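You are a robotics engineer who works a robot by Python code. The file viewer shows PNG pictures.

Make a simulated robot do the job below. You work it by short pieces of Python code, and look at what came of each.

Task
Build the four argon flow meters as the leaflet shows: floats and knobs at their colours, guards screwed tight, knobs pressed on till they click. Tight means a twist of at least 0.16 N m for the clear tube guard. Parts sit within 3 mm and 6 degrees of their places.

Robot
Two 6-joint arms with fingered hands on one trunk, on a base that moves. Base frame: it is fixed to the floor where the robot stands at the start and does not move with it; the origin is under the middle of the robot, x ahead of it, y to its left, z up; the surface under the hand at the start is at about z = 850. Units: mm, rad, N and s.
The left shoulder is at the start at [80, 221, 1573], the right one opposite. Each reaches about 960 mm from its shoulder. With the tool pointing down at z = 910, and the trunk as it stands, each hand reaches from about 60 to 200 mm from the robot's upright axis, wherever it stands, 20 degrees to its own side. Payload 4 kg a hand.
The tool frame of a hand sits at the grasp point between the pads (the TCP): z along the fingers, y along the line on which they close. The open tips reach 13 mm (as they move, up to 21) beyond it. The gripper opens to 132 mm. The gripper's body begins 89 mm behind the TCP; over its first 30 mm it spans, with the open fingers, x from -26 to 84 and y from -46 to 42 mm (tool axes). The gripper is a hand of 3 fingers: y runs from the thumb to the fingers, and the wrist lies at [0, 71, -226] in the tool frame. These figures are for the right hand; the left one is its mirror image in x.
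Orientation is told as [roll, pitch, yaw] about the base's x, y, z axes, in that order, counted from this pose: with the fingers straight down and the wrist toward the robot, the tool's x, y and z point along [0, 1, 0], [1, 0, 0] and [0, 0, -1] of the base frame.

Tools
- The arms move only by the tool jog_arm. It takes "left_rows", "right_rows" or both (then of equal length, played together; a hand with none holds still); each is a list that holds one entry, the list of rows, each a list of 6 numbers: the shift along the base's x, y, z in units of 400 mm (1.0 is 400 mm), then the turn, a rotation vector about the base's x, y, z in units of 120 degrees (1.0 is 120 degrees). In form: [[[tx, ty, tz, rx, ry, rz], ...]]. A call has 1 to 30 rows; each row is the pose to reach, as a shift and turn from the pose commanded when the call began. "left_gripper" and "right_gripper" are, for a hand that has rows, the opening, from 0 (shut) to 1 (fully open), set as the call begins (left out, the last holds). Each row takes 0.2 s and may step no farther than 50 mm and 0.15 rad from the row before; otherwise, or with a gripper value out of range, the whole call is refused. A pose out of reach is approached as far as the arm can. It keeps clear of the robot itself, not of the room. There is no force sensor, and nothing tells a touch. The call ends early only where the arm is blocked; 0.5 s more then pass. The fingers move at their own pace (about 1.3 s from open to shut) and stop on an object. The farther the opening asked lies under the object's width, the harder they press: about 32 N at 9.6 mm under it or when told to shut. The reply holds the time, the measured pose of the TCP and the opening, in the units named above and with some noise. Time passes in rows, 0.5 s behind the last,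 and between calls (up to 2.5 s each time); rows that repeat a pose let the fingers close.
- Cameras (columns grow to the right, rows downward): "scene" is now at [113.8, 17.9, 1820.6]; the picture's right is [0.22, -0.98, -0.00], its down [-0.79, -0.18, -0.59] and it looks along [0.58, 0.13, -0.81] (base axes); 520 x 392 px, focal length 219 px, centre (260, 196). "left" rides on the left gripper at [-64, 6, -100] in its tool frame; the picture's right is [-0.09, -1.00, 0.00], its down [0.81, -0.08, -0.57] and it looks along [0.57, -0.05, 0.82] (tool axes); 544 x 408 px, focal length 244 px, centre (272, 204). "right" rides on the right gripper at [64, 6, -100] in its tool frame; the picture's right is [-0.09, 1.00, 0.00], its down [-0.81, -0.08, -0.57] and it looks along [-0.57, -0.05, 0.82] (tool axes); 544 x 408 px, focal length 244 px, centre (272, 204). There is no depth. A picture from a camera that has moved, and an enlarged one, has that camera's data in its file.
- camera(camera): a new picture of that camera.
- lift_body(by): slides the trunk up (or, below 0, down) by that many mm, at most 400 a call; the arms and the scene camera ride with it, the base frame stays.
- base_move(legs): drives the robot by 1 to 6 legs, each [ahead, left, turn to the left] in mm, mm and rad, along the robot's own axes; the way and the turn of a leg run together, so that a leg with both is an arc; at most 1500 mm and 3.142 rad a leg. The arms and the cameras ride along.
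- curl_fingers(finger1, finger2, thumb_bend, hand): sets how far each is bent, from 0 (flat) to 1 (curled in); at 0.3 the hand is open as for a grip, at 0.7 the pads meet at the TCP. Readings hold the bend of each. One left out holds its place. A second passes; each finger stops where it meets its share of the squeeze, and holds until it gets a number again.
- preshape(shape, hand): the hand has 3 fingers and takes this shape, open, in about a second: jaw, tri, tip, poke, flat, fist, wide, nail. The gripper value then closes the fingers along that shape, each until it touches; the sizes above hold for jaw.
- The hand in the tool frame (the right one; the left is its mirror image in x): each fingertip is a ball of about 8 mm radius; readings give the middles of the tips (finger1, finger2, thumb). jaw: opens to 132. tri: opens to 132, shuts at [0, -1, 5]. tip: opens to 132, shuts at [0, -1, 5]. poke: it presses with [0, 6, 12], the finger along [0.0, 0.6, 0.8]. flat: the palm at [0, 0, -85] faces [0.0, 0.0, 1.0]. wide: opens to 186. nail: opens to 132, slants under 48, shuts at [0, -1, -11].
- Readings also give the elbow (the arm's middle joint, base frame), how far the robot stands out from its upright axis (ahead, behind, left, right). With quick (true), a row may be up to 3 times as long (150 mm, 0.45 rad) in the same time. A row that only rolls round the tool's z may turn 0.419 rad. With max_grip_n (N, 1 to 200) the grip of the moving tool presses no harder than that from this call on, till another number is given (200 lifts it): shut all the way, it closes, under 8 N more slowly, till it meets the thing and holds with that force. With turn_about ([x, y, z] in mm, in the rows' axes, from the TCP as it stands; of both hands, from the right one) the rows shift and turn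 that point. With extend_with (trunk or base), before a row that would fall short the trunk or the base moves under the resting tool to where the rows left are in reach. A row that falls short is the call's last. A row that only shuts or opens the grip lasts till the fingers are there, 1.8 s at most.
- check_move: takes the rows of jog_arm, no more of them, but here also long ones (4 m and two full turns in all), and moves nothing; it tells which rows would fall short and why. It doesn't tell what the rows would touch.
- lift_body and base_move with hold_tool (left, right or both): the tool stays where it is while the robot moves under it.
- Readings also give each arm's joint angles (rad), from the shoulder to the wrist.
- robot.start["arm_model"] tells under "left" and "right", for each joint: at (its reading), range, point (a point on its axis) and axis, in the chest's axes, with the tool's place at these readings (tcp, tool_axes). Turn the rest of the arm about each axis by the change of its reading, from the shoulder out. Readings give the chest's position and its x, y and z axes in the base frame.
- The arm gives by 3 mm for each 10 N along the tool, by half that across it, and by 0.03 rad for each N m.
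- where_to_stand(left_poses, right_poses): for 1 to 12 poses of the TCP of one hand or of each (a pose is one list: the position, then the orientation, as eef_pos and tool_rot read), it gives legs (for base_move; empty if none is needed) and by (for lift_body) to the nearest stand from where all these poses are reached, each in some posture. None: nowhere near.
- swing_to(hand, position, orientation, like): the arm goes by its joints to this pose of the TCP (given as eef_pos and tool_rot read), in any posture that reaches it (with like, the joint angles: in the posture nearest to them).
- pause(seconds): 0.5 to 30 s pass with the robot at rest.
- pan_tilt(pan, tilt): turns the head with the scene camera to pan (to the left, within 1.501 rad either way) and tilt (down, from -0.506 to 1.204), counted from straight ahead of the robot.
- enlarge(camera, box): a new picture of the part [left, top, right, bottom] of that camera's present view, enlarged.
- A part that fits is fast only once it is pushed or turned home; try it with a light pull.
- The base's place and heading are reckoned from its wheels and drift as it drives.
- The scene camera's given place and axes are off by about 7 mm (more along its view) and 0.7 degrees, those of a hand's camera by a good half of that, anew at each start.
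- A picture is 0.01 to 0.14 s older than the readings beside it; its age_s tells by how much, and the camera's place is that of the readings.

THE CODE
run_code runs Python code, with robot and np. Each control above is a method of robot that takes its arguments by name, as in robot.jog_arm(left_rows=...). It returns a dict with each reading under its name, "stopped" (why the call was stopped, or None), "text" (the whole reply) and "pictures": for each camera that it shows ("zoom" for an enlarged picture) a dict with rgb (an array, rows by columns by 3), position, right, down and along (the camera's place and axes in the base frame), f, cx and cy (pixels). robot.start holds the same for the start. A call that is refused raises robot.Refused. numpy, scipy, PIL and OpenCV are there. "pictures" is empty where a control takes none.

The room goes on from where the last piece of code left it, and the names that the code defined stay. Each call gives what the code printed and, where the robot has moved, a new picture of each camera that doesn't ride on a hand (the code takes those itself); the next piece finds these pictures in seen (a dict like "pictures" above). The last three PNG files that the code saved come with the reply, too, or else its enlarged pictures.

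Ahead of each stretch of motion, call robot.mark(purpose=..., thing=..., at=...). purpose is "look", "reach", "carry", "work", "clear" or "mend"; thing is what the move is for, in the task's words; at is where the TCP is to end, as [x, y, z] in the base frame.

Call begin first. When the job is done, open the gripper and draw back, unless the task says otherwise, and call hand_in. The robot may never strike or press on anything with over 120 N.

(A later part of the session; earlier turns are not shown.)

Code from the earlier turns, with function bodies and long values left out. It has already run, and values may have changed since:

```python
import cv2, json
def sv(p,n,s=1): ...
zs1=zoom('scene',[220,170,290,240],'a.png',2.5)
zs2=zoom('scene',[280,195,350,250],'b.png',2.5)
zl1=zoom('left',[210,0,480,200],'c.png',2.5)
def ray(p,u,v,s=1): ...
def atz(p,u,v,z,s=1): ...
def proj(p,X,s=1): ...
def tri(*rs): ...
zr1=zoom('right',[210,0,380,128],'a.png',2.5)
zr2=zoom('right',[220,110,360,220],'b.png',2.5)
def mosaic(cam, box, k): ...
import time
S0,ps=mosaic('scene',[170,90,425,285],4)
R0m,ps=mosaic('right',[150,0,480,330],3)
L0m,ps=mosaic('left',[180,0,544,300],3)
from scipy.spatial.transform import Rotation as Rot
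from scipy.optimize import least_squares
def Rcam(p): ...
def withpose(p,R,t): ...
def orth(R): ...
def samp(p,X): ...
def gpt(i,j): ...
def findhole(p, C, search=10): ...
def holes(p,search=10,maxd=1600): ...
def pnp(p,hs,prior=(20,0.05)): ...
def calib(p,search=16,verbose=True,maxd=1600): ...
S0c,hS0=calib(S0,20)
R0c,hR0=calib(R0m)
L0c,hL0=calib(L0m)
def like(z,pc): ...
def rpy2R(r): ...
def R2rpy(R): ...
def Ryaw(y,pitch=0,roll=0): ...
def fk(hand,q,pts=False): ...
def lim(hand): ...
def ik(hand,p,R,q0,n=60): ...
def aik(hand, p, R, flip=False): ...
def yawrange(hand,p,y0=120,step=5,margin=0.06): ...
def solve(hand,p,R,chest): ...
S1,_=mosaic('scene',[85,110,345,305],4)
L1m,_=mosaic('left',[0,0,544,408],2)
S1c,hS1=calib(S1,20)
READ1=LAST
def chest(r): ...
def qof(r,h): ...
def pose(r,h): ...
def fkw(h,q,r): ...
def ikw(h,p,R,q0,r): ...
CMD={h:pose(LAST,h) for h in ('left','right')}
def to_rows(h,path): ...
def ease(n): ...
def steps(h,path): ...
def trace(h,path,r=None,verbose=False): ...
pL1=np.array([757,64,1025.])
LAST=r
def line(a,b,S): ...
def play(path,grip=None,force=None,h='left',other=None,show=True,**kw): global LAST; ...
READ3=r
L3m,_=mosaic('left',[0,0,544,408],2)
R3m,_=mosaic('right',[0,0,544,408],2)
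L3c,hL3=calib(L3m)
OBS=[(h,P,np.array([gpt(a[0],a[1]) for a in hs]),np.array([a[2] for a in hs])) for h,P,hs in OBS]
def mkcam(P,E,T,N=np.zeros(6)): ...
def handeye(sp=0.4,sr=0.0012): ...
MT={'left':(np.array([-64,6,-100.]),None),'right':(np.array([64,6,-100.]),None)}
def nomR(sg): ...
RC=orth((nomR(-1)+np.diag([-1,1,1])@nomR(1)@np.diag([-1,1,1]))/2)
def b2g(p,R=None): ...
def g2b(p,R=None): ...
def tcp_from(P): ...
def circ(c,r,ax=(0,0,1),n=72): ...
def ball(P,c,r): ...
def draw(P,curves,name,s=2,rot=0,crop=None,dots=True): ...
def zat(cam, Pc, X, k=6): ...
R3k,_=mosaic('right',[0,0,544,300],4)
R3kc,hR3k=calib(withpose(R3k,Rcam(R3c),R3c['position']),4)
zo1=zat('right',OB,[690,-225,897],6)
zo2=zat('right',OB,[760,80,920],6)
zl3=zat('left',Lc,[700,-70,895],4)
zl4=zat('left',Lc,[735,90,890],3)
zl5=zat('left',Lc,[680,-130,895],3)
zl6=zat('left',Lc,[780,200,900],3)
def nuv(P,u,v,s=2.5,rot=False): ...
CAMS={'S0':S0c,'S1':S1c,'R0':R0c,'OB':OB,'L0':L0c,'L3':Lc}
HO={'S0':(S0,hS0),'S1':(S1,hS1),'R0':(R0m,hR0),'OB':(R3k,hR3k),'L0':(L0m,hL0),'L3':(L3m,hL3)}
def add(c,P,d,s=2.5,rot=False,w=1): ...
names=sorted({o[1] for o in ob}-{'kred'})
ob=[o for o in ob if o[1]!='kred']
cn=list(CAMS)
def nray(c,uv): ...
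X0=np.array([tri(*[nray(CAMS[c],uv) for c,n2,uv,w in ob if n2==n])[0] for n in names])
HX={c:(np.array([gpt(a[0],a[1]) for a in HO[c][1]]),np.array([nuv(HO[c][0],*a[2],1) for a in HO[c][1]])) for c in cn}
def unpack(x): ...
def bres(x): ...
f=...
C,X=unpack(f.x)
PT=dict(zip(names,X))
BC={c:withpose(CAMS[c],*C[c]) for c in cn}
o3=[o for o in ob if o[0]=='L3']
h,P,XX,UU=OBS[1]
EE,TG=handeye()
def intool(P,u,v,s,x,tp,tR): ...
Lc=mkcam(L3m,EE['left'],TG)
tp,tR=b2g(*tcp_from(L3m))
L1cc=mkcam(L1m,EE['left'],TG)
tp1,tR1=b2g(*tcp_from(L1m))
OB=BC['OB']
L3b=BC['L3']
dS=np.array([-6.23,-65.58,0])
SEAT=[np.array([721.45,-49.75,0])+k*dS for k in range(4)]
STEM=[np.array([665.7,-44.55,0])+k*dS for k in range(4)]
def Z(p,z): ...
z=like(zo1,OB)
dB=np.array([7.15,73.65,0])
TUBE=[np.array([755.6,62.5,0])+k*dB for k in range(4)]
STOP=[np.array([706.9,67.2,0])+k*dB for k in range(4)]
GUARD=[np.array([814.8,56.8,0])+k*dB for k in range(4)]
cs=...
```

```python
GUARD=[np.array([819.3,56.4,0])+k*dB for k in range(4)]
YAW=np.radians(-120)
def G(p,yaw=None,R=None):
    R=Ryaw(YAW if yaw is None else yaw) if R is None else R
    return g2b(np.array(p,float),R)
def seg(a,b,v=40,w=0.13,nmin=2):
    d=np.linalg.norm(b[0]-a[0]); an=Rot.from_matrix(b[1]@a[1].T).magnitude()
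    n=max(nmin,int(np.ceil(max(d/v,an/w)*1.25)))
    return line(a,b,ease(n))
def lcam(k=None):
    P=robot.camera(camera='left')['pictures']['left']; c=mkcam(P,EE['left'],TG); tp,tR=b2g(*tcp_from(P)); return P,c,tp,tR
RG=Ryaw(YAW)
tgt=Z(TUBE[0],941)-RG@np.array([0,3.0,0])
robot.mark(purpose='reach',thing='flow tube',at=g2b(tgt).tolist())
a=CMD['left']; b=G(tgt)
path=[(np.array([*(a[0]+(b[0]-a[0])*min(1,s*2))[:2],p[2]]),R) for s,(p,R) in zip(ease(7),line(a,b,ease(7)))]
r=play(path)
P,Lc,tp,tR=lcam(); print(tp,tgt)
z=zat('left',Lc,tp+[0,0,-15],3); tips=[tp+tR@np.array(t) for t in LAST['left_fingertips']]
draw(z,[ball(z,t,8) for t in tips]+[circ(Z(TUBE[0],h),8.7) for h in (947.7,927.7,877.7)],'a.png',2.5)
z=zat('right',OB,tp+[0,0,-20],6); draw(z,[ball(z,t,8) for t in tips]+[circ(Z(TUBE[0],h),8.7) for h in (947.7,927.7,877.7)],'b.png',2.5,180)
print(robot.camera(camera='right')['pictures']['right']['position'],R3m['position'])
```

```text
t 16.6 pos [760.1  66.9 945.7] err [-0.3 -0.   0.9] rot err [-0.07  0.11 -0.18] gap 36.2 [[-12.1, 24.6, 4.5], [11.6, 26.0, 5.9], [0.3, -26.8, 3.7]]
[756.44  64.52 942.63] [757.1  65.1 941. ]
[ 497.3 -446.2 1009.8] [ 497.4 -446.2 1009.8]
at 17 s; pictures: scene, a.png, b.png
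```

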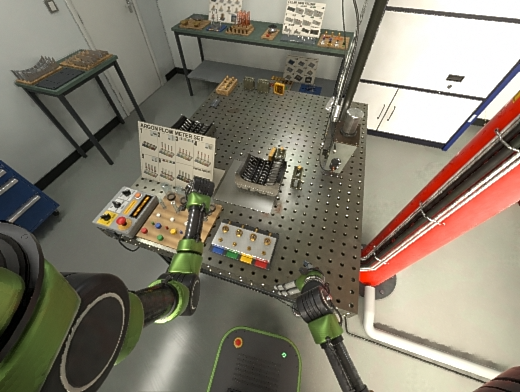

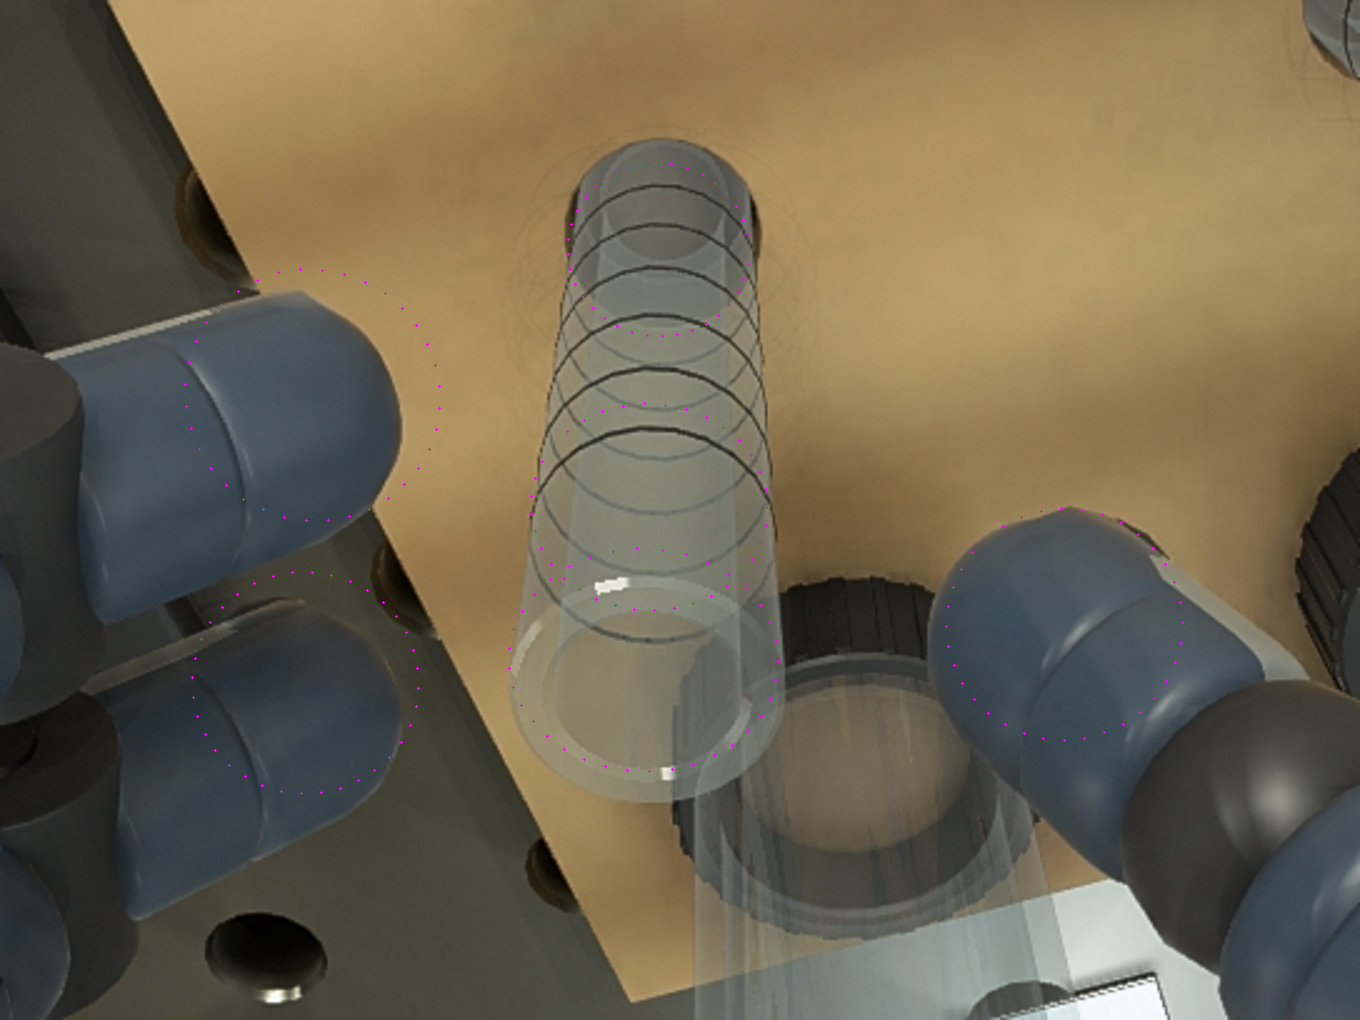

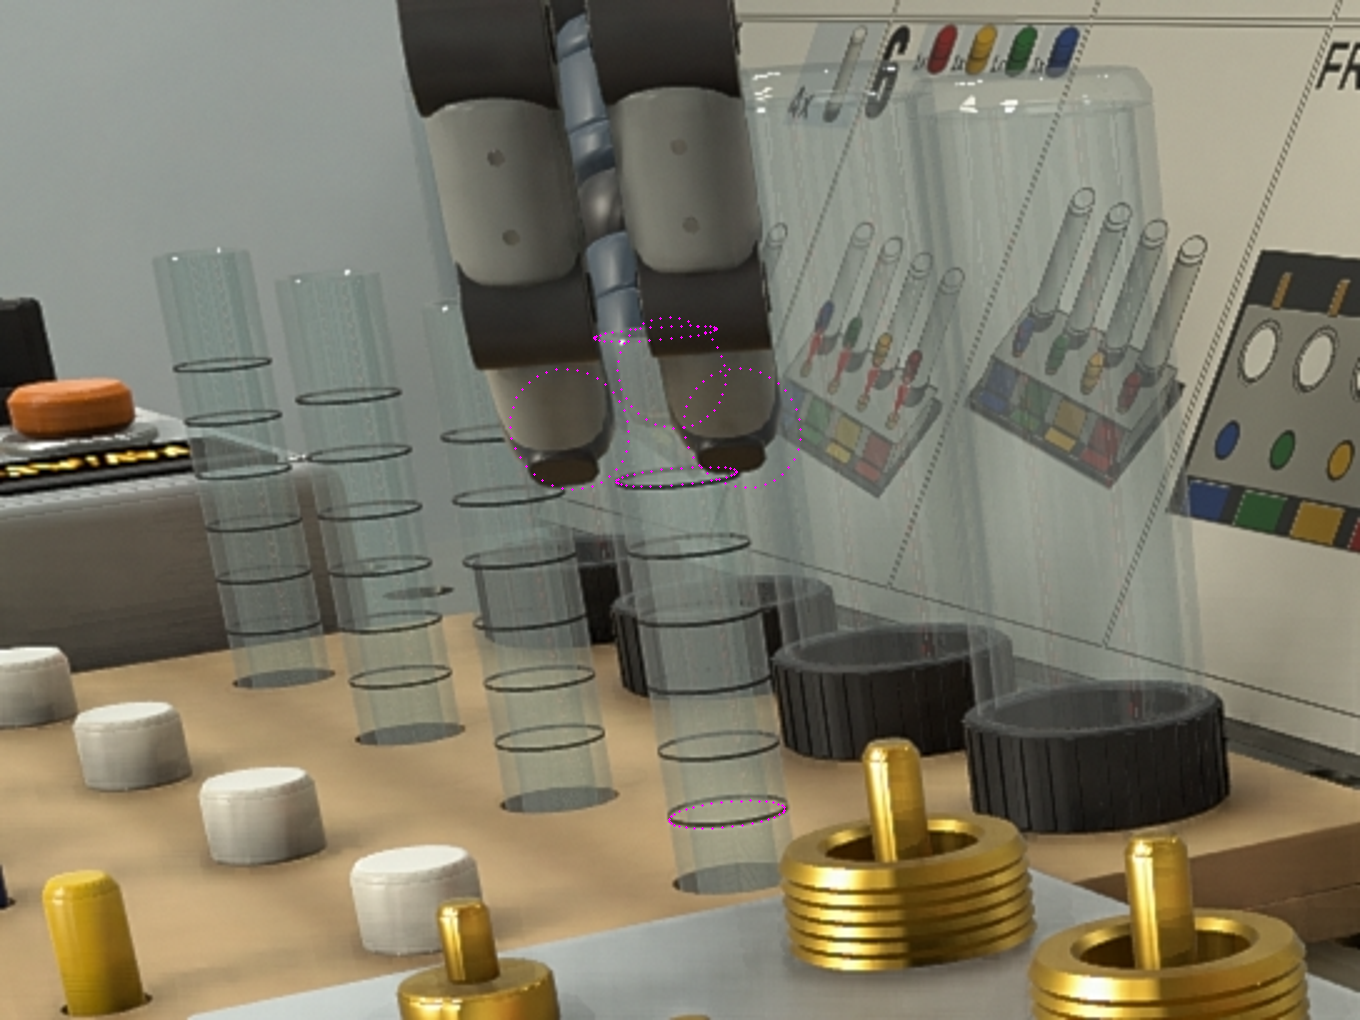

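```python
print(LAST['text'])
L4m,_=mosaic('left',[0,0,544,408],3)
L4c=mkcam(L4m,EE['left'],TG); sv(L4m,'a.png',0.8)
for rd,P in ((READ1,L1m),(READ3,L3m),(LAST,L4m)):
    print(fkw('left',qof(rd,'left'),rd)[0],pose(rd,'left')[0],tcp_from(P)[0],np.degrees(R2rpy(tcp_from(P)[1])),P['age_s'])
```

```text
time_s: 16.6
left_eef_pos: [760.1, 66.9, 945.7]
left_tool_rot: [-0.001, -0.002, -2.094]
left_finger_gap: 36.2
left_shape: jaw
left_bend: [0.59, 0.59, 0.59]
left_fingertips: [[-12.1, 24.6, 4.5], [11.6, 26.0, 5.9], [0.3, -26.8, 3.7]]
left_joint angles: [0.194, 0.211, 0.0, 1.478, -0.538, -1.236, -2.225]
left_elbow: [382.1, -57.0, 1172.0]
right_eef_pos: [564.3, -365.6, 955.8]
right_tool_rot: [-0.517, 0.0, 2.513]
right_finger_gap: 131.9
right_shape: jaw
right_bend: [0.3, 0.3, 0.3]
right_fingertips: [[11.7, 74.1, 4.8], [-12.2, 74.3, 5.0], [-0.3, -75.0, 3.5]]
right_joint angles: [-0.576, -0.483, 0.0, 2.086, -0.599, -0.972, -1.564]
right_elbow: [154.2, -600.3, 1179.5]
left joints allow a turn about the tool's z of: [0.524, -1.396]
trunk travel left (down, up): [-781.0, 59.0]
robot x, y, heading: [191.6, -300.6, 0.001]
stands out: [612.0, 290.0, 434.0, 370.0]
chest position: [192.9, -302.2, 1527.6]
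chest axes: [[1.0, -0.0004, -0.0015], [0.0004, 1.0, -0.0003], [0.0015, 0.0003, 1.0]]
head pan, tilt: [0.222, 0.935]
[ 914.94  -82.87 1066.  ] [ 918.3  -82.6 1062.1] [ 917.52  -81.85 1060.71] [ -0.01 -28.45  -0.05] 0.039
[ 752.01   63.59 1026.68] [ 755.9   63.6 1023.6] [ 755.49   63.81 1025.26] [   0.06   -0.09 -120.09] 0.021
[754.64  67.38 947.31] [760.1  66.9 945.7] [759.74  66.34 946.45] [   0.04    0.05 -119.99] 0.037
at 17 s; pictures: a.png
```

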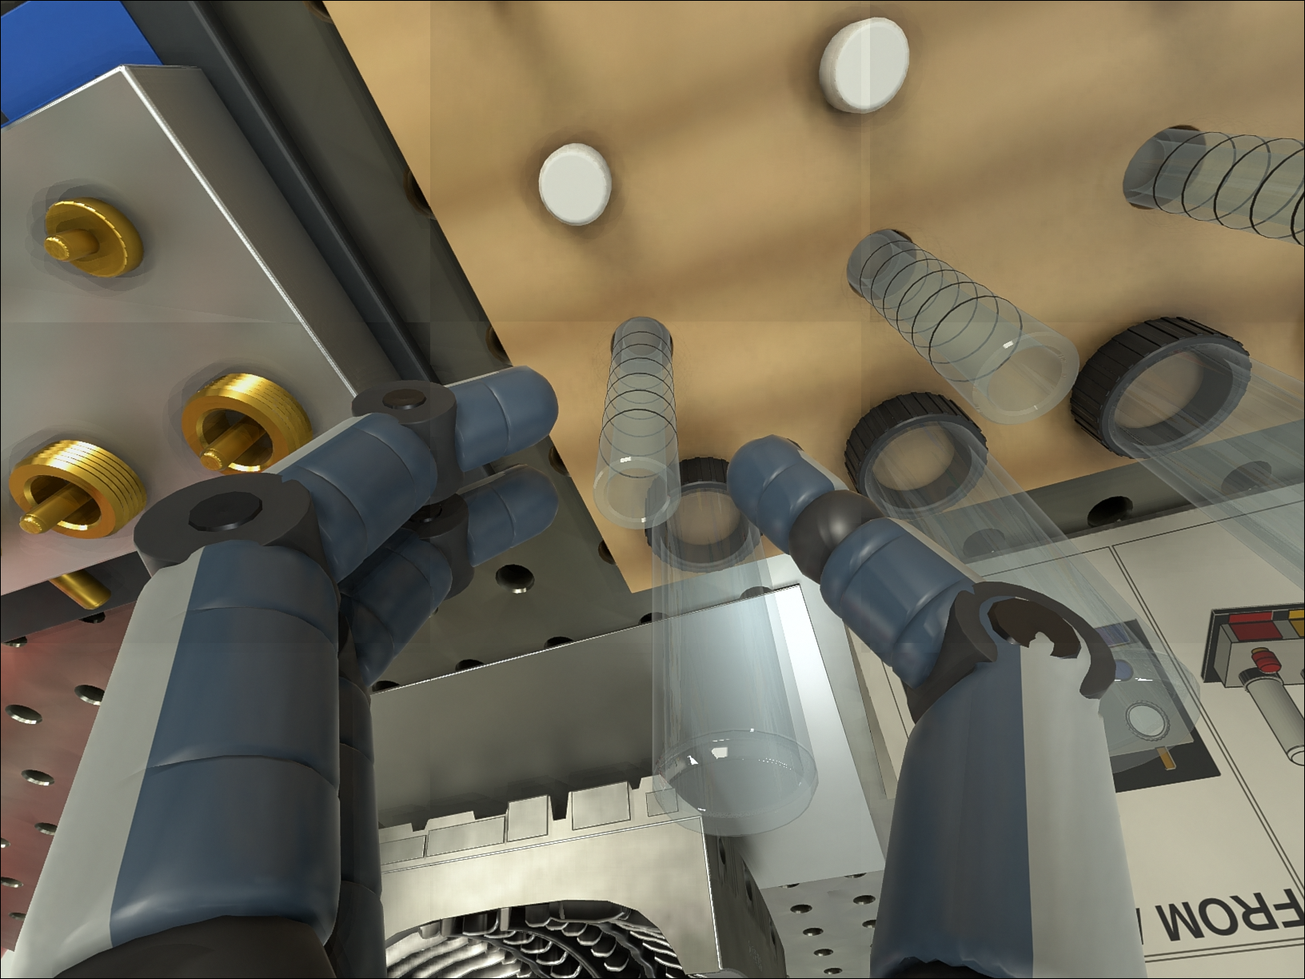

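```python
from scipy.spatial import ConvexHull
def prof_pts(c,prof,ax=(0,0,1),n=48):
    ax=np.array(ax,float); ax/=np.linalg.norm(ax)
    return np.vstack([circ(np.asarray(c,float)+ax*h,r,ax,n)[:-1] for h,r in prof])
def hull_samples(P,X,m=40):
    # 3D points on the silhouette of a convex solid, with outward image normals
    if ((X-P['position'])@P['along']).min()<15: return None
    uv=proj(P,X); v=ConvexHull(uv).vertices; a=uv[v]; b=np.roll(a,-1,0); Xa=X[v]; Xb=np.roll(Xa,-1,0)
    L=np.linalg.norm(b-a,axis=1); cs=np.concatenate([[0],np.cumsum(L)]); t=(np.arange(m)+0.5)/m*cs[-1]
    i=np.searchsorted(cs,t)-1; f=((t-cs[i])/L[i])[:,None]; d=(b-a)[i]/L[i][:,None]
    return Xa[i]*(1-f)+Xb[i]*f,np.stack([d[:,1],-d[:,0]],-1)
def circ_samples(P,c,r,ax=(0,0,1),m=32):
    X=circ(c,r,ax,m)
    if ((X-P['position'])@P['along']).min()<15: return None
    uv=proj(P,X)[:-1]; d=np.roll(uv,-1,0)-np.roll(uv,1,0); d/=np.linalg.norm(d,axis=1)[:,None]+1e-9
    n=np.stack([d[:,1],-d[:,0]],-1); n*=np.sign(((uv-uv.mean(0))*n).sum(1))[:,None]
    return X[:-1],n
def fimg(P):
    if '_g' not in P: P['_g']=cv2.GaussianBlur(np.asarray(P['rgb']).astype(np.float32),(0,0),0.7)
    return P['_g']
def search(P,X,n,wmm,mode):
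    # offset (px) along n to the edge; mode: 'edge','brass','dark' (line),'hole'
    uv=proj(P,X); pxmm=P['f']/((X-P['position'])@P['along']); w=np.maximum(2.0,wmm*pxmm)
    K=41; t=np.linspace(-1,1,K)[None,:]*w[:,None]; img=fimg(P); H,W=img.shape[:2]
    def at(dt):
        q=uv[:,None,:]+(t+dt)[...,None]*n[:,None,:]-0.5
        return cv2.remap(img,q[...,0].astype(np.float32),q[...,1].astype(np.float32),cv2.INTER_LINEAR,borderMode=cv2.BORDER_REPLICATE)
    if mode=='dark':
        c=at(0).mean(-1); a=at(-2.5).mean(-1); b=at(2.5).mean(-1); g=np.minimum(a,b)*0.5+(a+b)*0.25-c; thr=5
    else:
        a=at(-0.9); b=at(0.9)
        if mode=='brass':
            fa=(a[...,0]-a[...,2])/(a[...,0]+a[...,2]+20); fb=(b[...,0]-b[...,2])/(b[...,0]+b[...,2]+20); g=(fa-fb)*100; thr=6
        elif mode=='hole': g=(b-a).mean(-1); thr=6
        elif mode=='white': g=(a-b)[...,2]; thr=8
        else: g=np.linalg.norm(a-b,axis=-1); thr=12
    i=np.argmax(g,1); ok=(i>0)&(i<K-1); i=np.clip(i,1,K-2); r=np.arange(len(i))
    g0,g1,g2=g[r,i-1],g[r,i],g[r,i+1]; den=g0-2*g1+g2; sub=np.where(np.abs(den)>1e-6,0.5*(g0-g2)/np.where(np.abs(den)>1e-6,den,1),0)
    off=t[r,i]+np.clip(sub,-1,1)*w*2/(K-1)
    ok&=(g1>thr)&(uv[:,0]>w+2)&(uv[:,0]<W-w-2)&(uv[:,1]>w+2)&(uv[:,1]<H-w-2)
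    return uv+off[:,None]*n,ok,pxmm
RINGP=[(885.3,14.9),(895.3,14.9),(897,13.6)]; COLLP=[(885.5,8.9),(890.5,8.9),(891,8.4)]
STOPP=[(867.9,8.7),(878.6,8.7),(879.7,7.7)]; KNOBP=[(867.9,11.9),(883.3,11.9),(884.7,10.6)]; FLOATP=[(868.2,5.3),(883.7,5.3),(885.3,3.9)]; GRINGP=[(867.9,20.3),(882,20.3)]
SCN={}
for k in range(4):
    SCN['seat%d'%k]=('hull',prof_pts(SEAT[k],RINGP),'brass'); SCN['coll%d'%k]=('hull',prof_pts(STEM[k],COLLP),'brass')
    SCN['stop%d'%k]=('hull',prof_pts(STOP[k],STOPP),'white'); SCN['gring%d'%k]=('hull',prof_pts(GUARD[k],GRINGP),'hole')
    SCN['thole%d'%k]=('circ',(Z(TUBE[k],867.8),9.35),'hole')
for c in ('blue','green','yellow'): SCN['k'+c]=('hull',prof_pts(Z(PT['k'+c],0),KNOBP),'edge')
for c in ('blue','green','yellow','red'): SCN['f'+c]=('hull',prof_pts(Z(PT['f'+c],0),FLOATP),'edge')
for i in range(0,8):
    for j in range(-11,9):
        g=gpt(i,j); 
        if i<=5 and 1<=j: continue
        if 1<=i<=4 and -5<=j<=0 and not(i==4 and False): continue
        if i>=6 and -4<=j<=8: continue
        SCN['hole%d_%d'%(i,j)]=('circ',(g,8.45),'hole')
FING=[]  # capsules in the tool frame are set by fingers()
def fingers(gap):
    s=(gap-36)/96
    out=[]
    for x in (-12,12):
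        ch=[(x,gap/2+7.5,4.5),(x,40.6+28*s,-18.3-5.7*s),(x,49+8.5*s,-50.3-4.6*s),(x,33,-92)]
        out+=[(ch[0],ch[1],8.5),(ch[1],ch[2],10),(ch[2],ch[3],12)]
    ch=[(0,-gap/2-8.5,4),(0,-33-33*s,-23+4*s),(0,-50.5-5.5*s,-49-3.5*s),(0,-33,-92)]
    return out+[(ch[0],ch[1],9),(ch[1],ch[2],10),(ch[2],ch[3],13)]
def occluded(P,X,hand):
    if hand is None: return np.zeros(len(X),bool)
    tp,tR,gap=hand; o=P['position']; D=X-o; L=np.linalg.norm(D,axis=1); D=D/L[:,None]; bad=np.zeros(len(X),bool)
    for a,b,r in fingers(gap):
        for s in np.linspace(0,1,6):
            c=tp+tR@(np.array(a)*(1-s)+np.array(b)*s)-o; t=D@c
            bad|=(t<L+r)&(t>0)&(c@c-t*t<(r+3.5)**2)
    return bad
def feat_samples(P,ft):
    return hull_samples(P,ft[1]) if ft[0]=='hull' else circ_samples(P,*ft[1])
def refine(Ps,hand=None,keys=None,prior=(2.0,0.004),ws=(3.5,2,1.2,0.7),verbose=True,maxd=480):
    # Ps: pictures that share one pose; returns the corrected (R,t)
    R0_=orth(Rcam(Ps[0])); t0=Ps[0]['position'].copy(); x=np.zeros(6)
    def mk(P,x):
        for k in ('_g',): fimg(P)
        return withpose(P,Rot.from_rotvec(x[3:]).as_matrix()@R0_,t0+x[:3])
    for w in ws:
        D=[]
        for P in Ps:
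            c=mk(P,x); H,W=P['rgb'].shape[:2]
            for k,ft in SCN.items():
                if keys and not k.startswith(keys): continue
                cen=ft[1].mean(0) if ft[0]=='hull' else ft[1][0]
                if np.linalg.norm(cen-t0)>maxd or (cen-t0)@c['along']<30: continue
                u=proj(c,cen)
                if not(-40<u[0]<W+40 and -40<u[1]<H+40): continue
                s=feat_samples(c,ft)
                if s is None: continue
                U,ok,pm=search(c,s[0],s[1],w,ft[2]); ok&=~occluded(c,s[0],hand)
                if ok.sum()>=8: D.append((P,s[0][ok],s[1][ok],U[ok],pm[ok],k))
        def res(x):
            cs={id(P):mk(P,x) for P in Ps}
            return np.concatenate([((proj(cs[id(P)],X)-U)*n).sum(1)/pm/(0.25*max(1,w/1.2)) for P,X,n,U,pm,k in D]+[3*x[:3]/prior[0]/3,x[3:]/prior[1]])
        def rho(z):
            n=len(z)-6; o=np.empty((3,len(z))); t=1+z; o[0]=np.log1p(z); o[1]=1/t; o[2]=-1/t**2
            o[:,:n]*=0.3; o[0,n:]=z[n:]; o[1,n:]=1; o[2,n:]=0; return o
        f=least_squares(res,x,loss=rho,x_scale=[1,1,1,.003,.003,.003],max_nfev=25); x=f.x
    e=np.abs(f.fun[:-6])*0.25
    if verbose: print('refine: n',len(e),'feats',len(D),'med',np.median(e).round(2),'shift',x[:3].round(2),'rot',np.degrees(x[3:]).round(2))
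    refine.D=D
    c=mk(Ps[0],x); return Rcam(c),c['position']
def scene_curves(P,maxd=480):
    out=[]
    for k,ft in SCN.items():
        cen=ft[1].mean(0) if ft[0]=='hull' else ft[1][0]
        if np.linalg.norm(cen-P['position'])>maxd: continue
        s=feat_samples(P,ft)
        if s is not None: out.append(np.repeat(s[0],2,0))
    return out
t=time.time()
Rr,tt=refine([L4c],(tp,tR,36)); L4r=withpose(L4c,Rr,tt); print(time.time()-t)
draw(L4r,scene_curves(L4r),'a.png',1)
def cam2tcp(R,t,E=None):
    E=EE['left'] if E is None else E
    Rn=R@Rot.from_rotvec(E[3:]).as_matrix().T; tn=t-Rn@E[:3]; Rt=Rn@RC.T
    return tn-Rt@MT['left'][0],Rt
print(cam2tcp(Rr,tt)[0],np.degrees(R2rpy(cam2tcp(Rr,tt)[1])),'cmd',b2g(CMD['left'][0]))
c3=mkcam(L3m,EE['left'],TG); R3_,t3_=refine([c3],(*b2g(*tcp_from(L3m)),36)); print(cam2tcp(R3_,t3_)[0],np.degrees(R2rpy(cam2tcp(R3_,t3_)[1])),'cmd',b2g(pL1),'bundle',cam2tcp(Rcam(L3b),L3b['position'])[0])
```

```text
refine: n 308 feats 11 med 0.25 shift [ 0.88  0.35 -1.69] rot [ 0.12  0.57 -0.16]
0.5146982669830322
[756.21  64.92 940.28] [  -0.51   -0.14 -120.35] cmd [757.1  65.1 941. ]
refine: n 533 feats 19 med 0.26 shift [ 2.72 -1.17 -1.08] rot [ 0.32  0.52 -0.11]
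[ 753.92   61.3  1019.65] [  -0.55   -0.08 -120.41] cmd [ 753.7    62.19 1021.18] bundle [ 752.52   61.97 1020.63]
at 17 s; pictures: a.png
```

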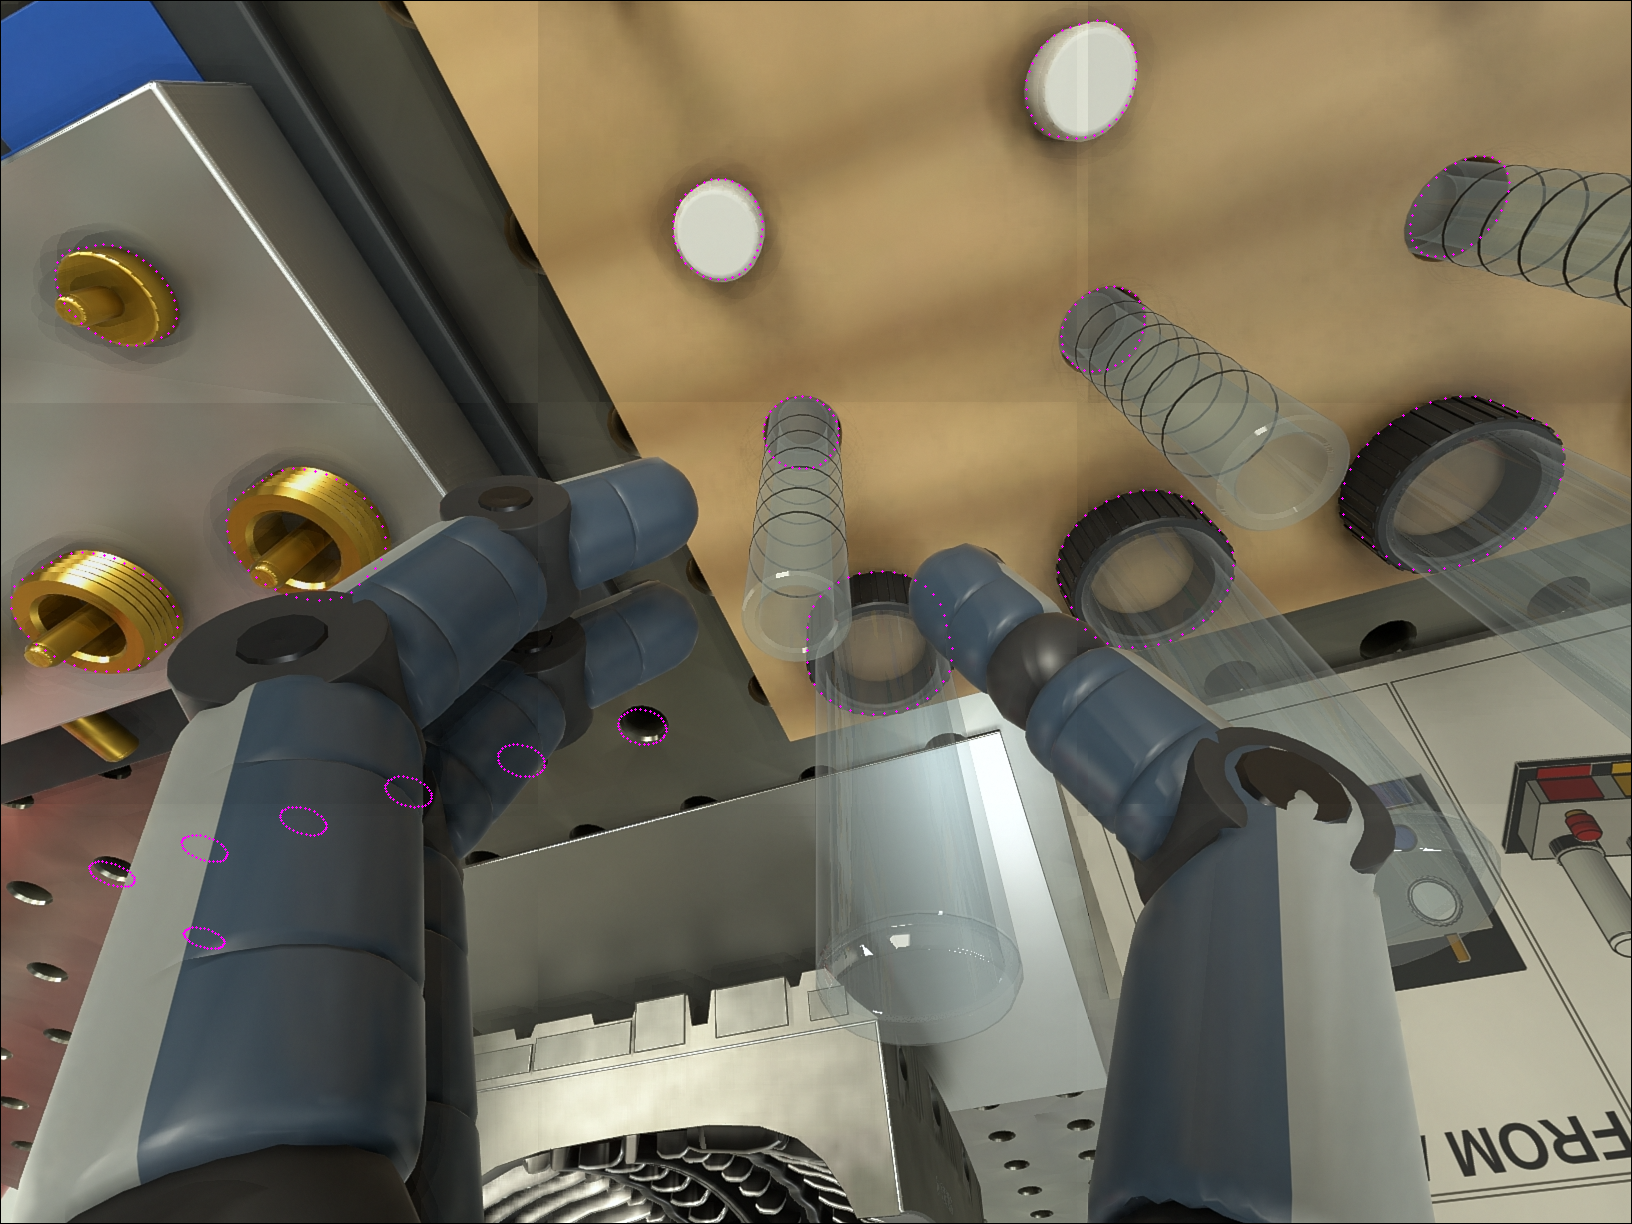

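```python
def fitobj(views,model,x0,sig,ws=(3,1.5,0.8,0.6),verbose=True,mask=None):
    # views: (picture, hand or None); model(x) -> list of features; point-to-contour fit
    x=np.array(x0,float); x0=x.copy(); sig=np.array(sig,float)
    def samples(P,ft):
        return feat_samples(P,ft)
    for w in ws:
        J=[];r=[]
        fts=model(x); dfts=[model(x+np.eye(len(x))[i]*sig[i]*0.01) for i in range(len(x))]
        for P,hand in views:
            for k,ft in enumerate(fts):
                s=samples(P,ft)
                if s is None: continue
                X,n=s; U,ok,pm=search(P,X,n,w,ft[2]); ok&=~occluded(P,X,hand)
                if mask is not None: ok&=mask(P,X,n,k)
                if ok.sum()<3: continue
                u0=proj(P,X)
                if ft[0]=='hull':
                    sup=lambda f:(proj(P,f[1])@n.T).max(0)
                else:
                    sup=lambda f:(proj(P,circ(*f[1][:2],*(f[1][2:3] or [(0,0,1)]),n=32)[:-1])*n).sum(1)
                s0=sup(ft); Jk=np.stack([(sup(d[k])-s0)/(sig[i]*0.01) for i,d in enumerate(dfts)],-1)
                J.append((Jk/pm[:,None])[ok]); r.append((((U-u0)*n).sum(1)/pm)[ok])
        if not J: print('fitobj: nothing seen'); return x
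        J=np.vstack(J); r=np.concatenate(r); sc=0.2*max(1,w/0.8); d=np.zeros(len(x))
        for it in range(25):
            e=r-J@d; W=0.3/(1+(e/sc)**2)/sc**2
            Hh=J.T@(J*W[:,None])+np.diag(1/sig**2); d=np.linalg.solve(Hh,J.T@(W*r)-(x-x0)/sig**2)
        x=x+d
    fitobj.sd=np.sqrt(np.diag(np.linalg.inv(Hh))); fitobj.n=len(r); fitobj.med=np.median(np.abs(e))
    if verbose: print('fit',x.round(2),'sd',fitobj.sd.round(2),'n',len(r),'med',fitobj.med.round(2))
    return x
def bp(P,c): return withpose(P,Rcam(BC[c]),BC[c]['position'])
h3=(*cam2tcp(Rcam(L3b),L3b['position']),36)
V=[(bp(zs1,'S0'),None),(bp(zl1,'L0'),None),(bp(L3m,'L3'),h3),(bp(zo2,'OB'),None),(bp(S1,'S1'),None),(bp(zs2,'S0'),None),(bp(R0m,'R0'),None),(bp(zo1,'OB'),None)]
def rowmodel(prof,mode,step):
    return lambda x:[('hull',prof_pts([x[0]+k*x[2],x[1]+k*x[3],0],[(h+(x[5] if i else x[6]),r+x[4]) for i,(h,r) in enumerate(prof)]),mode) for k in range(4)]
xg=fitobj(V[:5],rowmodel(GRINGP,'hole',dB),[*GUARD[0][:2],*dB[:2],0,0,0],[3,3,.3,.3,1,1,.1])
xs=fitobj(V[:5],rowmodel(STOPP,'white',dB),[*STOP[0][:2],*dB[:2],0,0,0],[3,3,.3,.3,1,1,.1])
VB=[V[2],V[3],V[5],V[6],V[7]]
xr=fitobj(VB,rowmodel(RINGP,'brass',dS),[*SEAT[0][:2],*dS[:2],0,0,0],[3,3,.3,.3,1,1,1],ws=(1.5,1,.6,.6))
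xc=fitobj(VB,rowmodel(COLLP,'brass',dS),[*STEM[0][:2],*dS[:2],0,0,0],[3,3,.3,.3,1,1,1],ws=(1.5,1,.6,.6))
xt=fitobj(V[:5],lambda x:[('circ',(np.array([x[0]+k*x[2],x[1]+k*x[3],x[5]]),x[4]),'hole') for k in range(4)],[*TUBE[0][:2],*dB[:2],9.35,867.8],[3,3,.3,.3,1,1],ws=(1.5,1,.6,.6))
for c in ('blue','green','yellow','red'):
    print(c); 
    PT['K'+c]=fitobj(V[:5],lambda x:[('hull',prof_pts([x[0],x[1],0],[(h+(x[3] if i else 0),r+x[2]) for i,(h,r) in enumerate(KNOBP)]),'edge')],[*PT['k'+c][:2],0,0],[3,3,1,1],ws=(2.5,1.5,.8,.6))
    PT['F'+c]=fitobj(V[:5],lambda x:[('hull',prof_pts([x[0],x[1],0],[(h+(x[3] if i else 0),r+x[2]) for i,(h,r) in enumerate(FLOATP)]),'edge')],[*PT['f'+c][:2],0,0],[3,3,1,1],ws=(1.5,1,.6,.6))
```

```text
fit [820.61  56.41   6.91  73.83   0.63   0.19   0.11] sd [0.08 0.06 0.04 0.03 0.03 0.1  0.06] n 595 med 0.22
fit [706.66  67.19   7.04  73.77  -0.08   0.19   0.24] sd [0.06 0.06 0.03 0.03 0.03 0.06 0.06] n 570 med 0.17
fit [721.39 -49.79  -6.22 -65.68   0.21   0.9    0.51] sd [0.05 0.05 0.03 0.03 0.03 0.07 0.06] n 595 med 0.19
fit [665.98 -44.53  -6.32 -65.73  -0.34   0.74   0.56] sd [0.05 0.05 0.03 0.03 0.03 0.09 0.08] n 487 med 0.16
fit [756.17  62.47   6.98  73.7    9.93 867.63] sd [0.07 0.06 0.03 0.03 0.02 0.04] n 531 med 0.16
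blue
fit [674.6  261.24  -0.08   0.53] sd [0.07 0.09 0.06 0.26] n 120 med 0.17
fit [668.16 145.72   0.34  -2.07] sd [0.08 0.07 0.06 0.29] n 106 med 0.31
green
fit [621.28 224.61  -0.01   0.68] sd [0.06 0.07 0.05 0.24] n 116 med 0.17
fit [681.2  292.41   0.32   0.2 ] sd [0.09 0.11 0.07 0.34] n 118 med 0.36
yellow
fit [662.15 179.65  -0.16   0.69] sd [0.08 0.09 0.07 0.32] n 103 med 0.36
fit [660.29  71.04  -0.25  -1.  ] sd [0.07 0.11 0.06 0.17] n 104 med 0.44
red
fit [638.12 310.98   0.16   0.21] sd [0.13 0.17 0.11 0.46] n 52 med 0.17
fit [674.32 218.67   0.43  -0.22] sd [0.08 0.09 0.07 0.29] n 120 med 0.27
at 17 s; pictures: none, as the robot has not moved
```

```python
dB=np.array([7.0,73.75,0]); dS=np.array([-6.25,-65.7,0])
GUARD=[np.array([820.5,56.45,0])+k*dB for k in range(4)]; STOP=[np.array([706.75,67.2,0])+k*dB for k in range(4)]; TUBE=[np.array([756.05,62.45,0])+k*dB for k in range(4)]
SEAT=[np.array([721.45,-49.75,0])+k*dS for k in range(4)]; STEM=[np.array([665.85,-44.53,0])+k*dS for k in range(4)]
RINGP=[(885.8,15.1),(896.1,15.1),(897.8,13.7)]; COLLP=[(886,8.55),(891.2,8.55),(891.7,8.05)]
STOPP=[(868,8.6),(878.8,8.6),(879.9,7.6)]; KNOBP=[(867.9,11.85),(883.9,11.85),(885.3,10.55)]; FLOATP=[(868.2,5.3),(883.7,5.3),(885.3,3.9)]; GRINGP=[(868,20.9),(882.2,20.9)]
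for k in range(4):
    SCN['seat%d'%k]=('hull',prof_pts(SEAT[k],RINGP),'brass'); SCN['coll%d'%k]=('hull',prof_pts(STEM[k],COLLP),'brass')
    SCN['stop%d'%k]=('hull',prof_pts(STOP[k],STOPP),'white'); SCN['gring%d'%k]=('hull',prof_pts(GUARD[k],GRINGP),'hole')
    SCN['thole%d'%k]=('circ',(Z(TUBE[k],867.7),9.9),'hole')
KN={c:Z(PT['K'+c],0) for c in ('blue','green','yellow','red')}
FL={'yellow':np.array([660.5,71.5,0]),'blue':np.array([667.7,145.3,0]),'red':np.array([674.5,218.9,0]),'green':np.array([681.4,292.6,0])}
for c in KN: SCN['k'+c]=('hull',prof_pts(KN[c],KNOBP),'edge'); SCN.pop('f'+c,None)
for i in range(0,14):
    for j in range(-11,-4):
        if i>=8 and j>-8: continue
        SCN['hole%d_%d'%(i,j)]=('circ',(gpt(i,j),8.45),'hole')
for nm,P,cm in (('L3',L3m,pL1),('L4',L4m,CMD['left'][0])):
    c=mkcam(P,EE['left'],TG); R_,t_=refine([c],(*b2g(*tcp_from(P)),36),maxd=520); a,b=cam2tcp(R_,t_); print(nm,a,np.degrees(R2rpy(b)),'cmd',b2g(cm))
    draw(withpose(P,R_,t_),scene_curves(withpose(P,R_,t_)),nm+'.png',1)
```

```text
refine: n 594 feats 19 med 0.16 shift [ 0.82 -0.48 -0.55] rot [ 0.17  0.14 -0.03]
L3 [ 752.75   61.79 1020.66] [  -0.14   -0.02 -120.32] cmd [ 753.7    62.19 1021.18]
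refine: n 352 feats 12 med 0.17 shift [-0.24  0.64 -0.78] rot [-0.01  0.28 -0.08]
L4 [755.66  65.06 941.56] [  -0.19   -0.1  -120.28] cmd [757.1  65.1 941. ]
at 17 s; pictures: L3.png, L4.png
```

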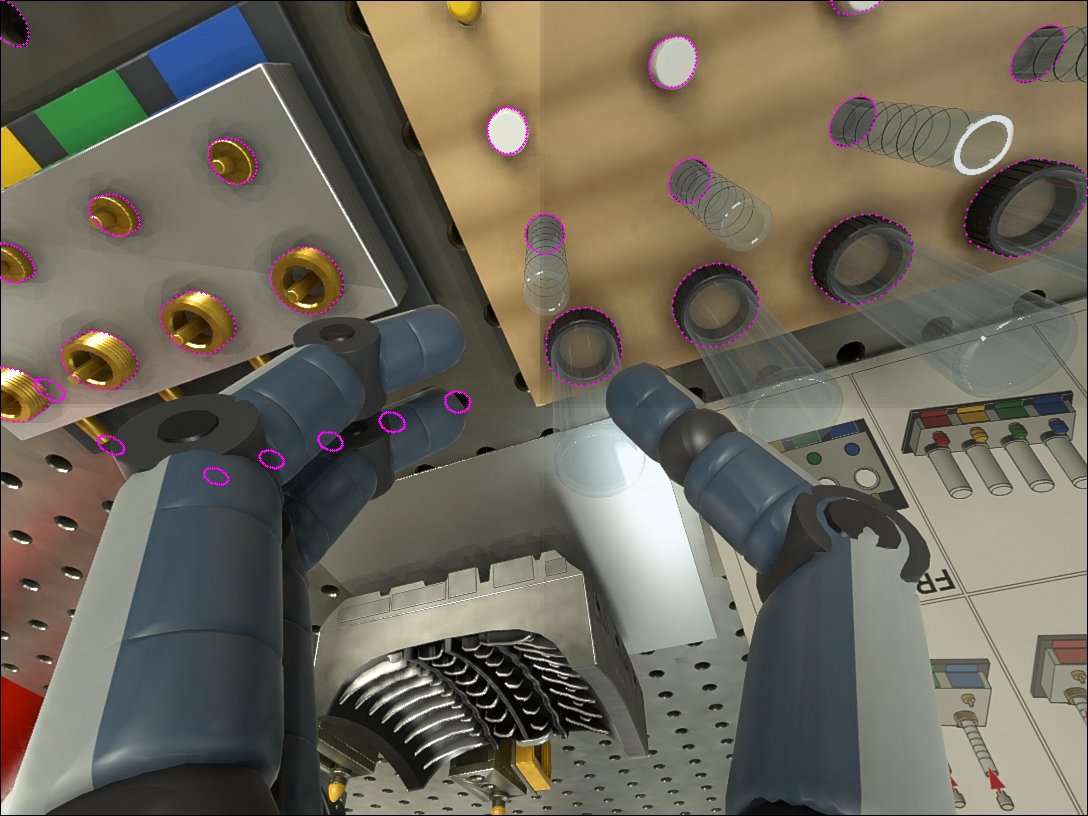

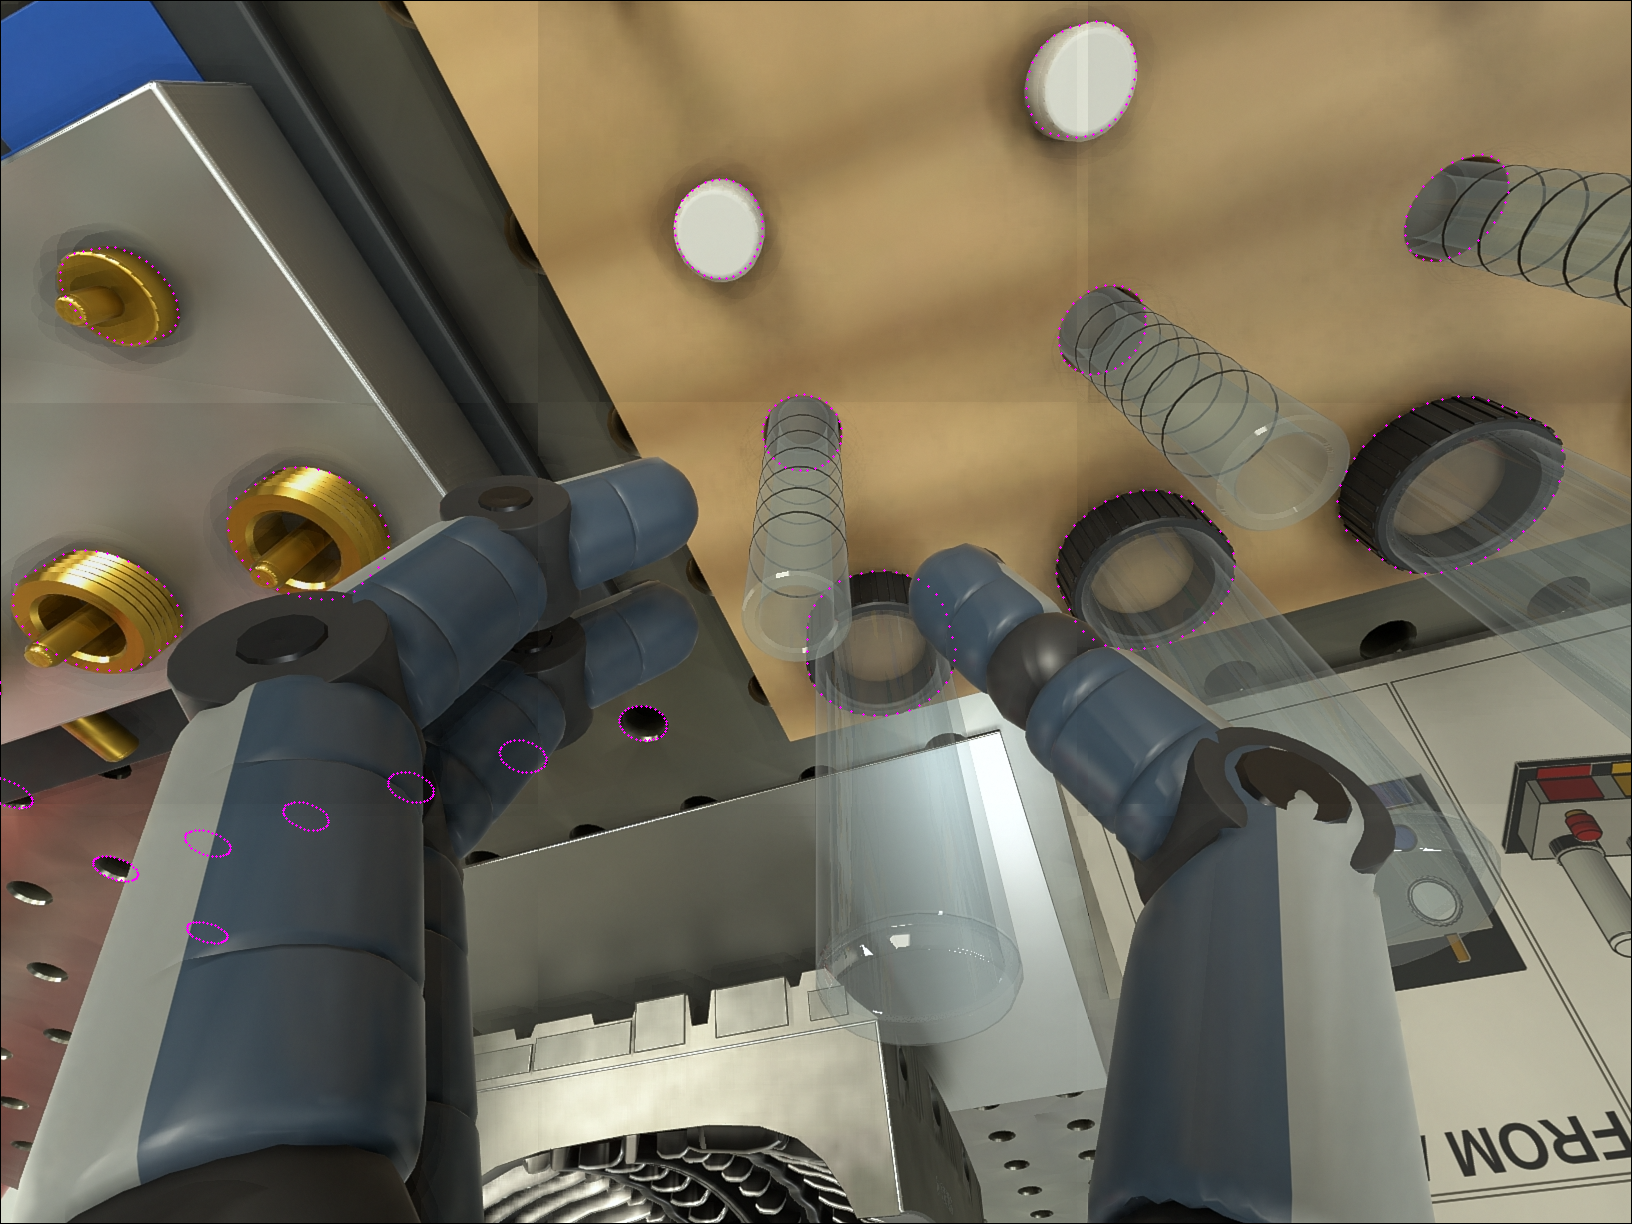

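```python
def obs_pose(verbose=True):
    global OB
    P,_=mosaic('right',[136,60,408,264],4); P=withpose(P,Rcam(OB),OB['position'])
    R_,t_=refine([P],None,keys=('hole','seat','coll'),prior=(0.7,0.002),ws=(2,1,0.6),verbose=verbose,maxd=480); OB=withpose(OB,R_,t_); return withpose(P,R_,t_)
Pob=obs_pose(); print(OB['position'])
HP=cam2tcp(R_,t_)
zo=like(z,OB)
def onplane(P,u,v,y,tp,tR,s=2.5,rot=True):
    H,W=P['rgb'].shape[:2]
    if rot: u=W*s-u; v=H*s-v
    o,d=ray(P,u,v,s); o=tR.T@(o-tp); d=tR.T@d; return o+d*(y-o[1])/d[1]
for n,u,v,y in (('dipL-',468,320,41),('dipL+',590,320,41),('dipR-',646,310,41),('dipR+',770,310,41),('nailL',564,468,28),('nailR',731,455,28),('screwL',511,237,53),('screwR',690,225,53),('screwL2',495,158,57),('screwR2',678,147,57),('tube ring',677,477,2),('tube low',728,811,2)):
    print(n,onplane(zo,u,v,y,*HP))
print('tube in H',HP[1].T@(Z(TUBE[0],927.7)-HP[0]))
```

```text
refine: n 788 feats 29 med 0.13 shift [ 0.28  0.18 -0.05] rot [-0.    0.01 -0.01]
[ 494.01 -449.05 1005.04]
dipL- [-20.44  41.   -13.12]
dipL+ [ -4.62  41.   -12.09]
dipR- [  2.88  41.   -12.89]
dipR+ [ 19.2   41.   -11.84]
nailL [-12.12  28.     8.32]
nailR [10.87 28.    8.2 ]
screwL [-12.13  53.   -23.99]
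screwR [ 10.73  53.   -24.06]
screwL2 [-12.2   57.   -33.79]
screwR2 [ 10.76  57.   -33.78]
tube ring [ 1.63  2.   14.09]
tube low [ 1.99  2.   63.49]
tube in H [ 1.7   2.03 13.86]
at 17 s; pictures: 173_zoom.png, 174_zoom.png, 175_zoom.png
```

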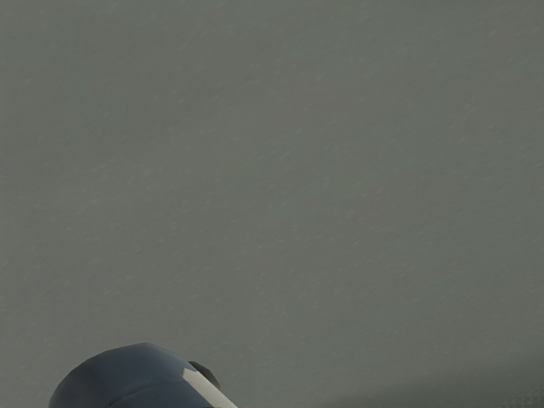

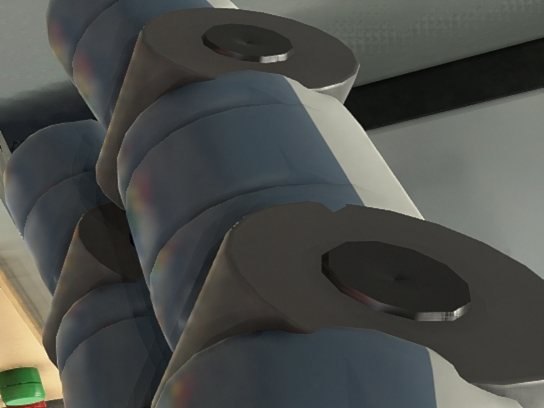

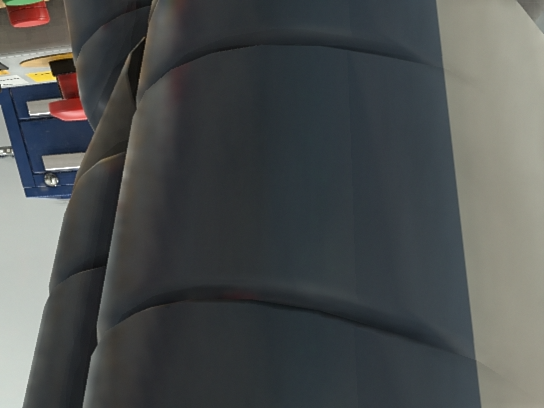

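```python
HC=np.array([-0.7,0.8,0])
def shiftG(d,R=None):
    Q=Rot.from_rotvec([0,0,TG[3]]).as_matrix()
    return (CMD['left'][0]+Q.T@np.asarray(d,float),CMD['left'][1] if R is None else R)
def look(gap=None,k=2,verbose=True,box=(0,0,544,300)):
    # left camera picture with its pose fitted to the scene; sets HP (true hand pose, table frame) and DOFF
    global HP,LP,DOFF
    gap=LAST['left_finger_gap'] if gap is None else gap
    P,_=mosaic('left',list(box),k)
    pc,Rc=b2g(*CMD['left']); a,b=b2g(*tcp_from(P)); p0=0.5*(pc+DOFF)+0.5*(a+DOFF*0.5); R0t=orth(Rc+b)
    Rn=R0t@RC; E=EE['left']; c=withpose(P,Rn@Rot.from_rotvec(E[3:]).as_matrix(),p0+R0t@MT['left'][0]+Rn@E[:3])
    R_,t_=refine([c],(p0,R0t,gap),prior=(1.2,0.003),ws=(3,2,1.2,0.7),verbose=verbose,maxd=520)
    LP=withpose(P,R_,t_); HP=cam2tcp(R_,t_)
    if verbose: print('hand',HP[0],'rpy',np.degrees(R2rpy(HP[1])),'minus cmd',HP[0]-pc)
    look.off=HP[0]-pc
    return LP
DOFF=np.array([-1.2,-0.2,0.0])
want=Z(TUBE[0],941)-RG@(HC+[0,2.3,0])
r=play([shiftG(want-HP[0])])
robot.mark(purpose='reach',thing='flow tube (close on it)',at=CMD['left'][0].tolist())
r=play([CMD['left']],grip=0,force=16)
look()
z=zat('left',LP,HP[0]+[0,0,-15],3); draw(z,[circ(Z(TUBE[0],h),8.7) for h in (947.7,927.7,877.7)],'a.png',2.5)
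z=zat('right',OB,HP[0]+[0,0,-20],6); draw(z,[circ(Z(TUBE[0],h),8.7) for h in (947.7,927.7,877.7)],'b.png',2.5,180)
```

```text
t 17.2 pos [763.   65.7 944.5] err [ 0.1 -1.   0.2] rot err [-0.02  0.08 -0.18] gap 36.2 [[-12.1, 24.6, 4.5], [11.6, 26.0, 5.9], [0.3, -26.8, 3.7]]
t 19.1 pos [762.9  65.7 944.2] err [-0.  -1.  -0.1] rot err [-0.07  0.11 -0.18] gap 9.5 [[-11.9, 8.8, 5.0], [12.0, 8.4, 5.1], [-0.3, -12.8, 3.7]]
refine: n 341 feats 11 med 0.16 shift [0.14 0.19 0.55] rot [ 0.05  0.16 -0.17]
hand [757.73  64.52 941.22] rpy [  -0.11   -0.08 -120.3 ] minus cmd [-1.91 -0.31  0.78]
at 19 s; pictures: scene, a.png, b.png
```

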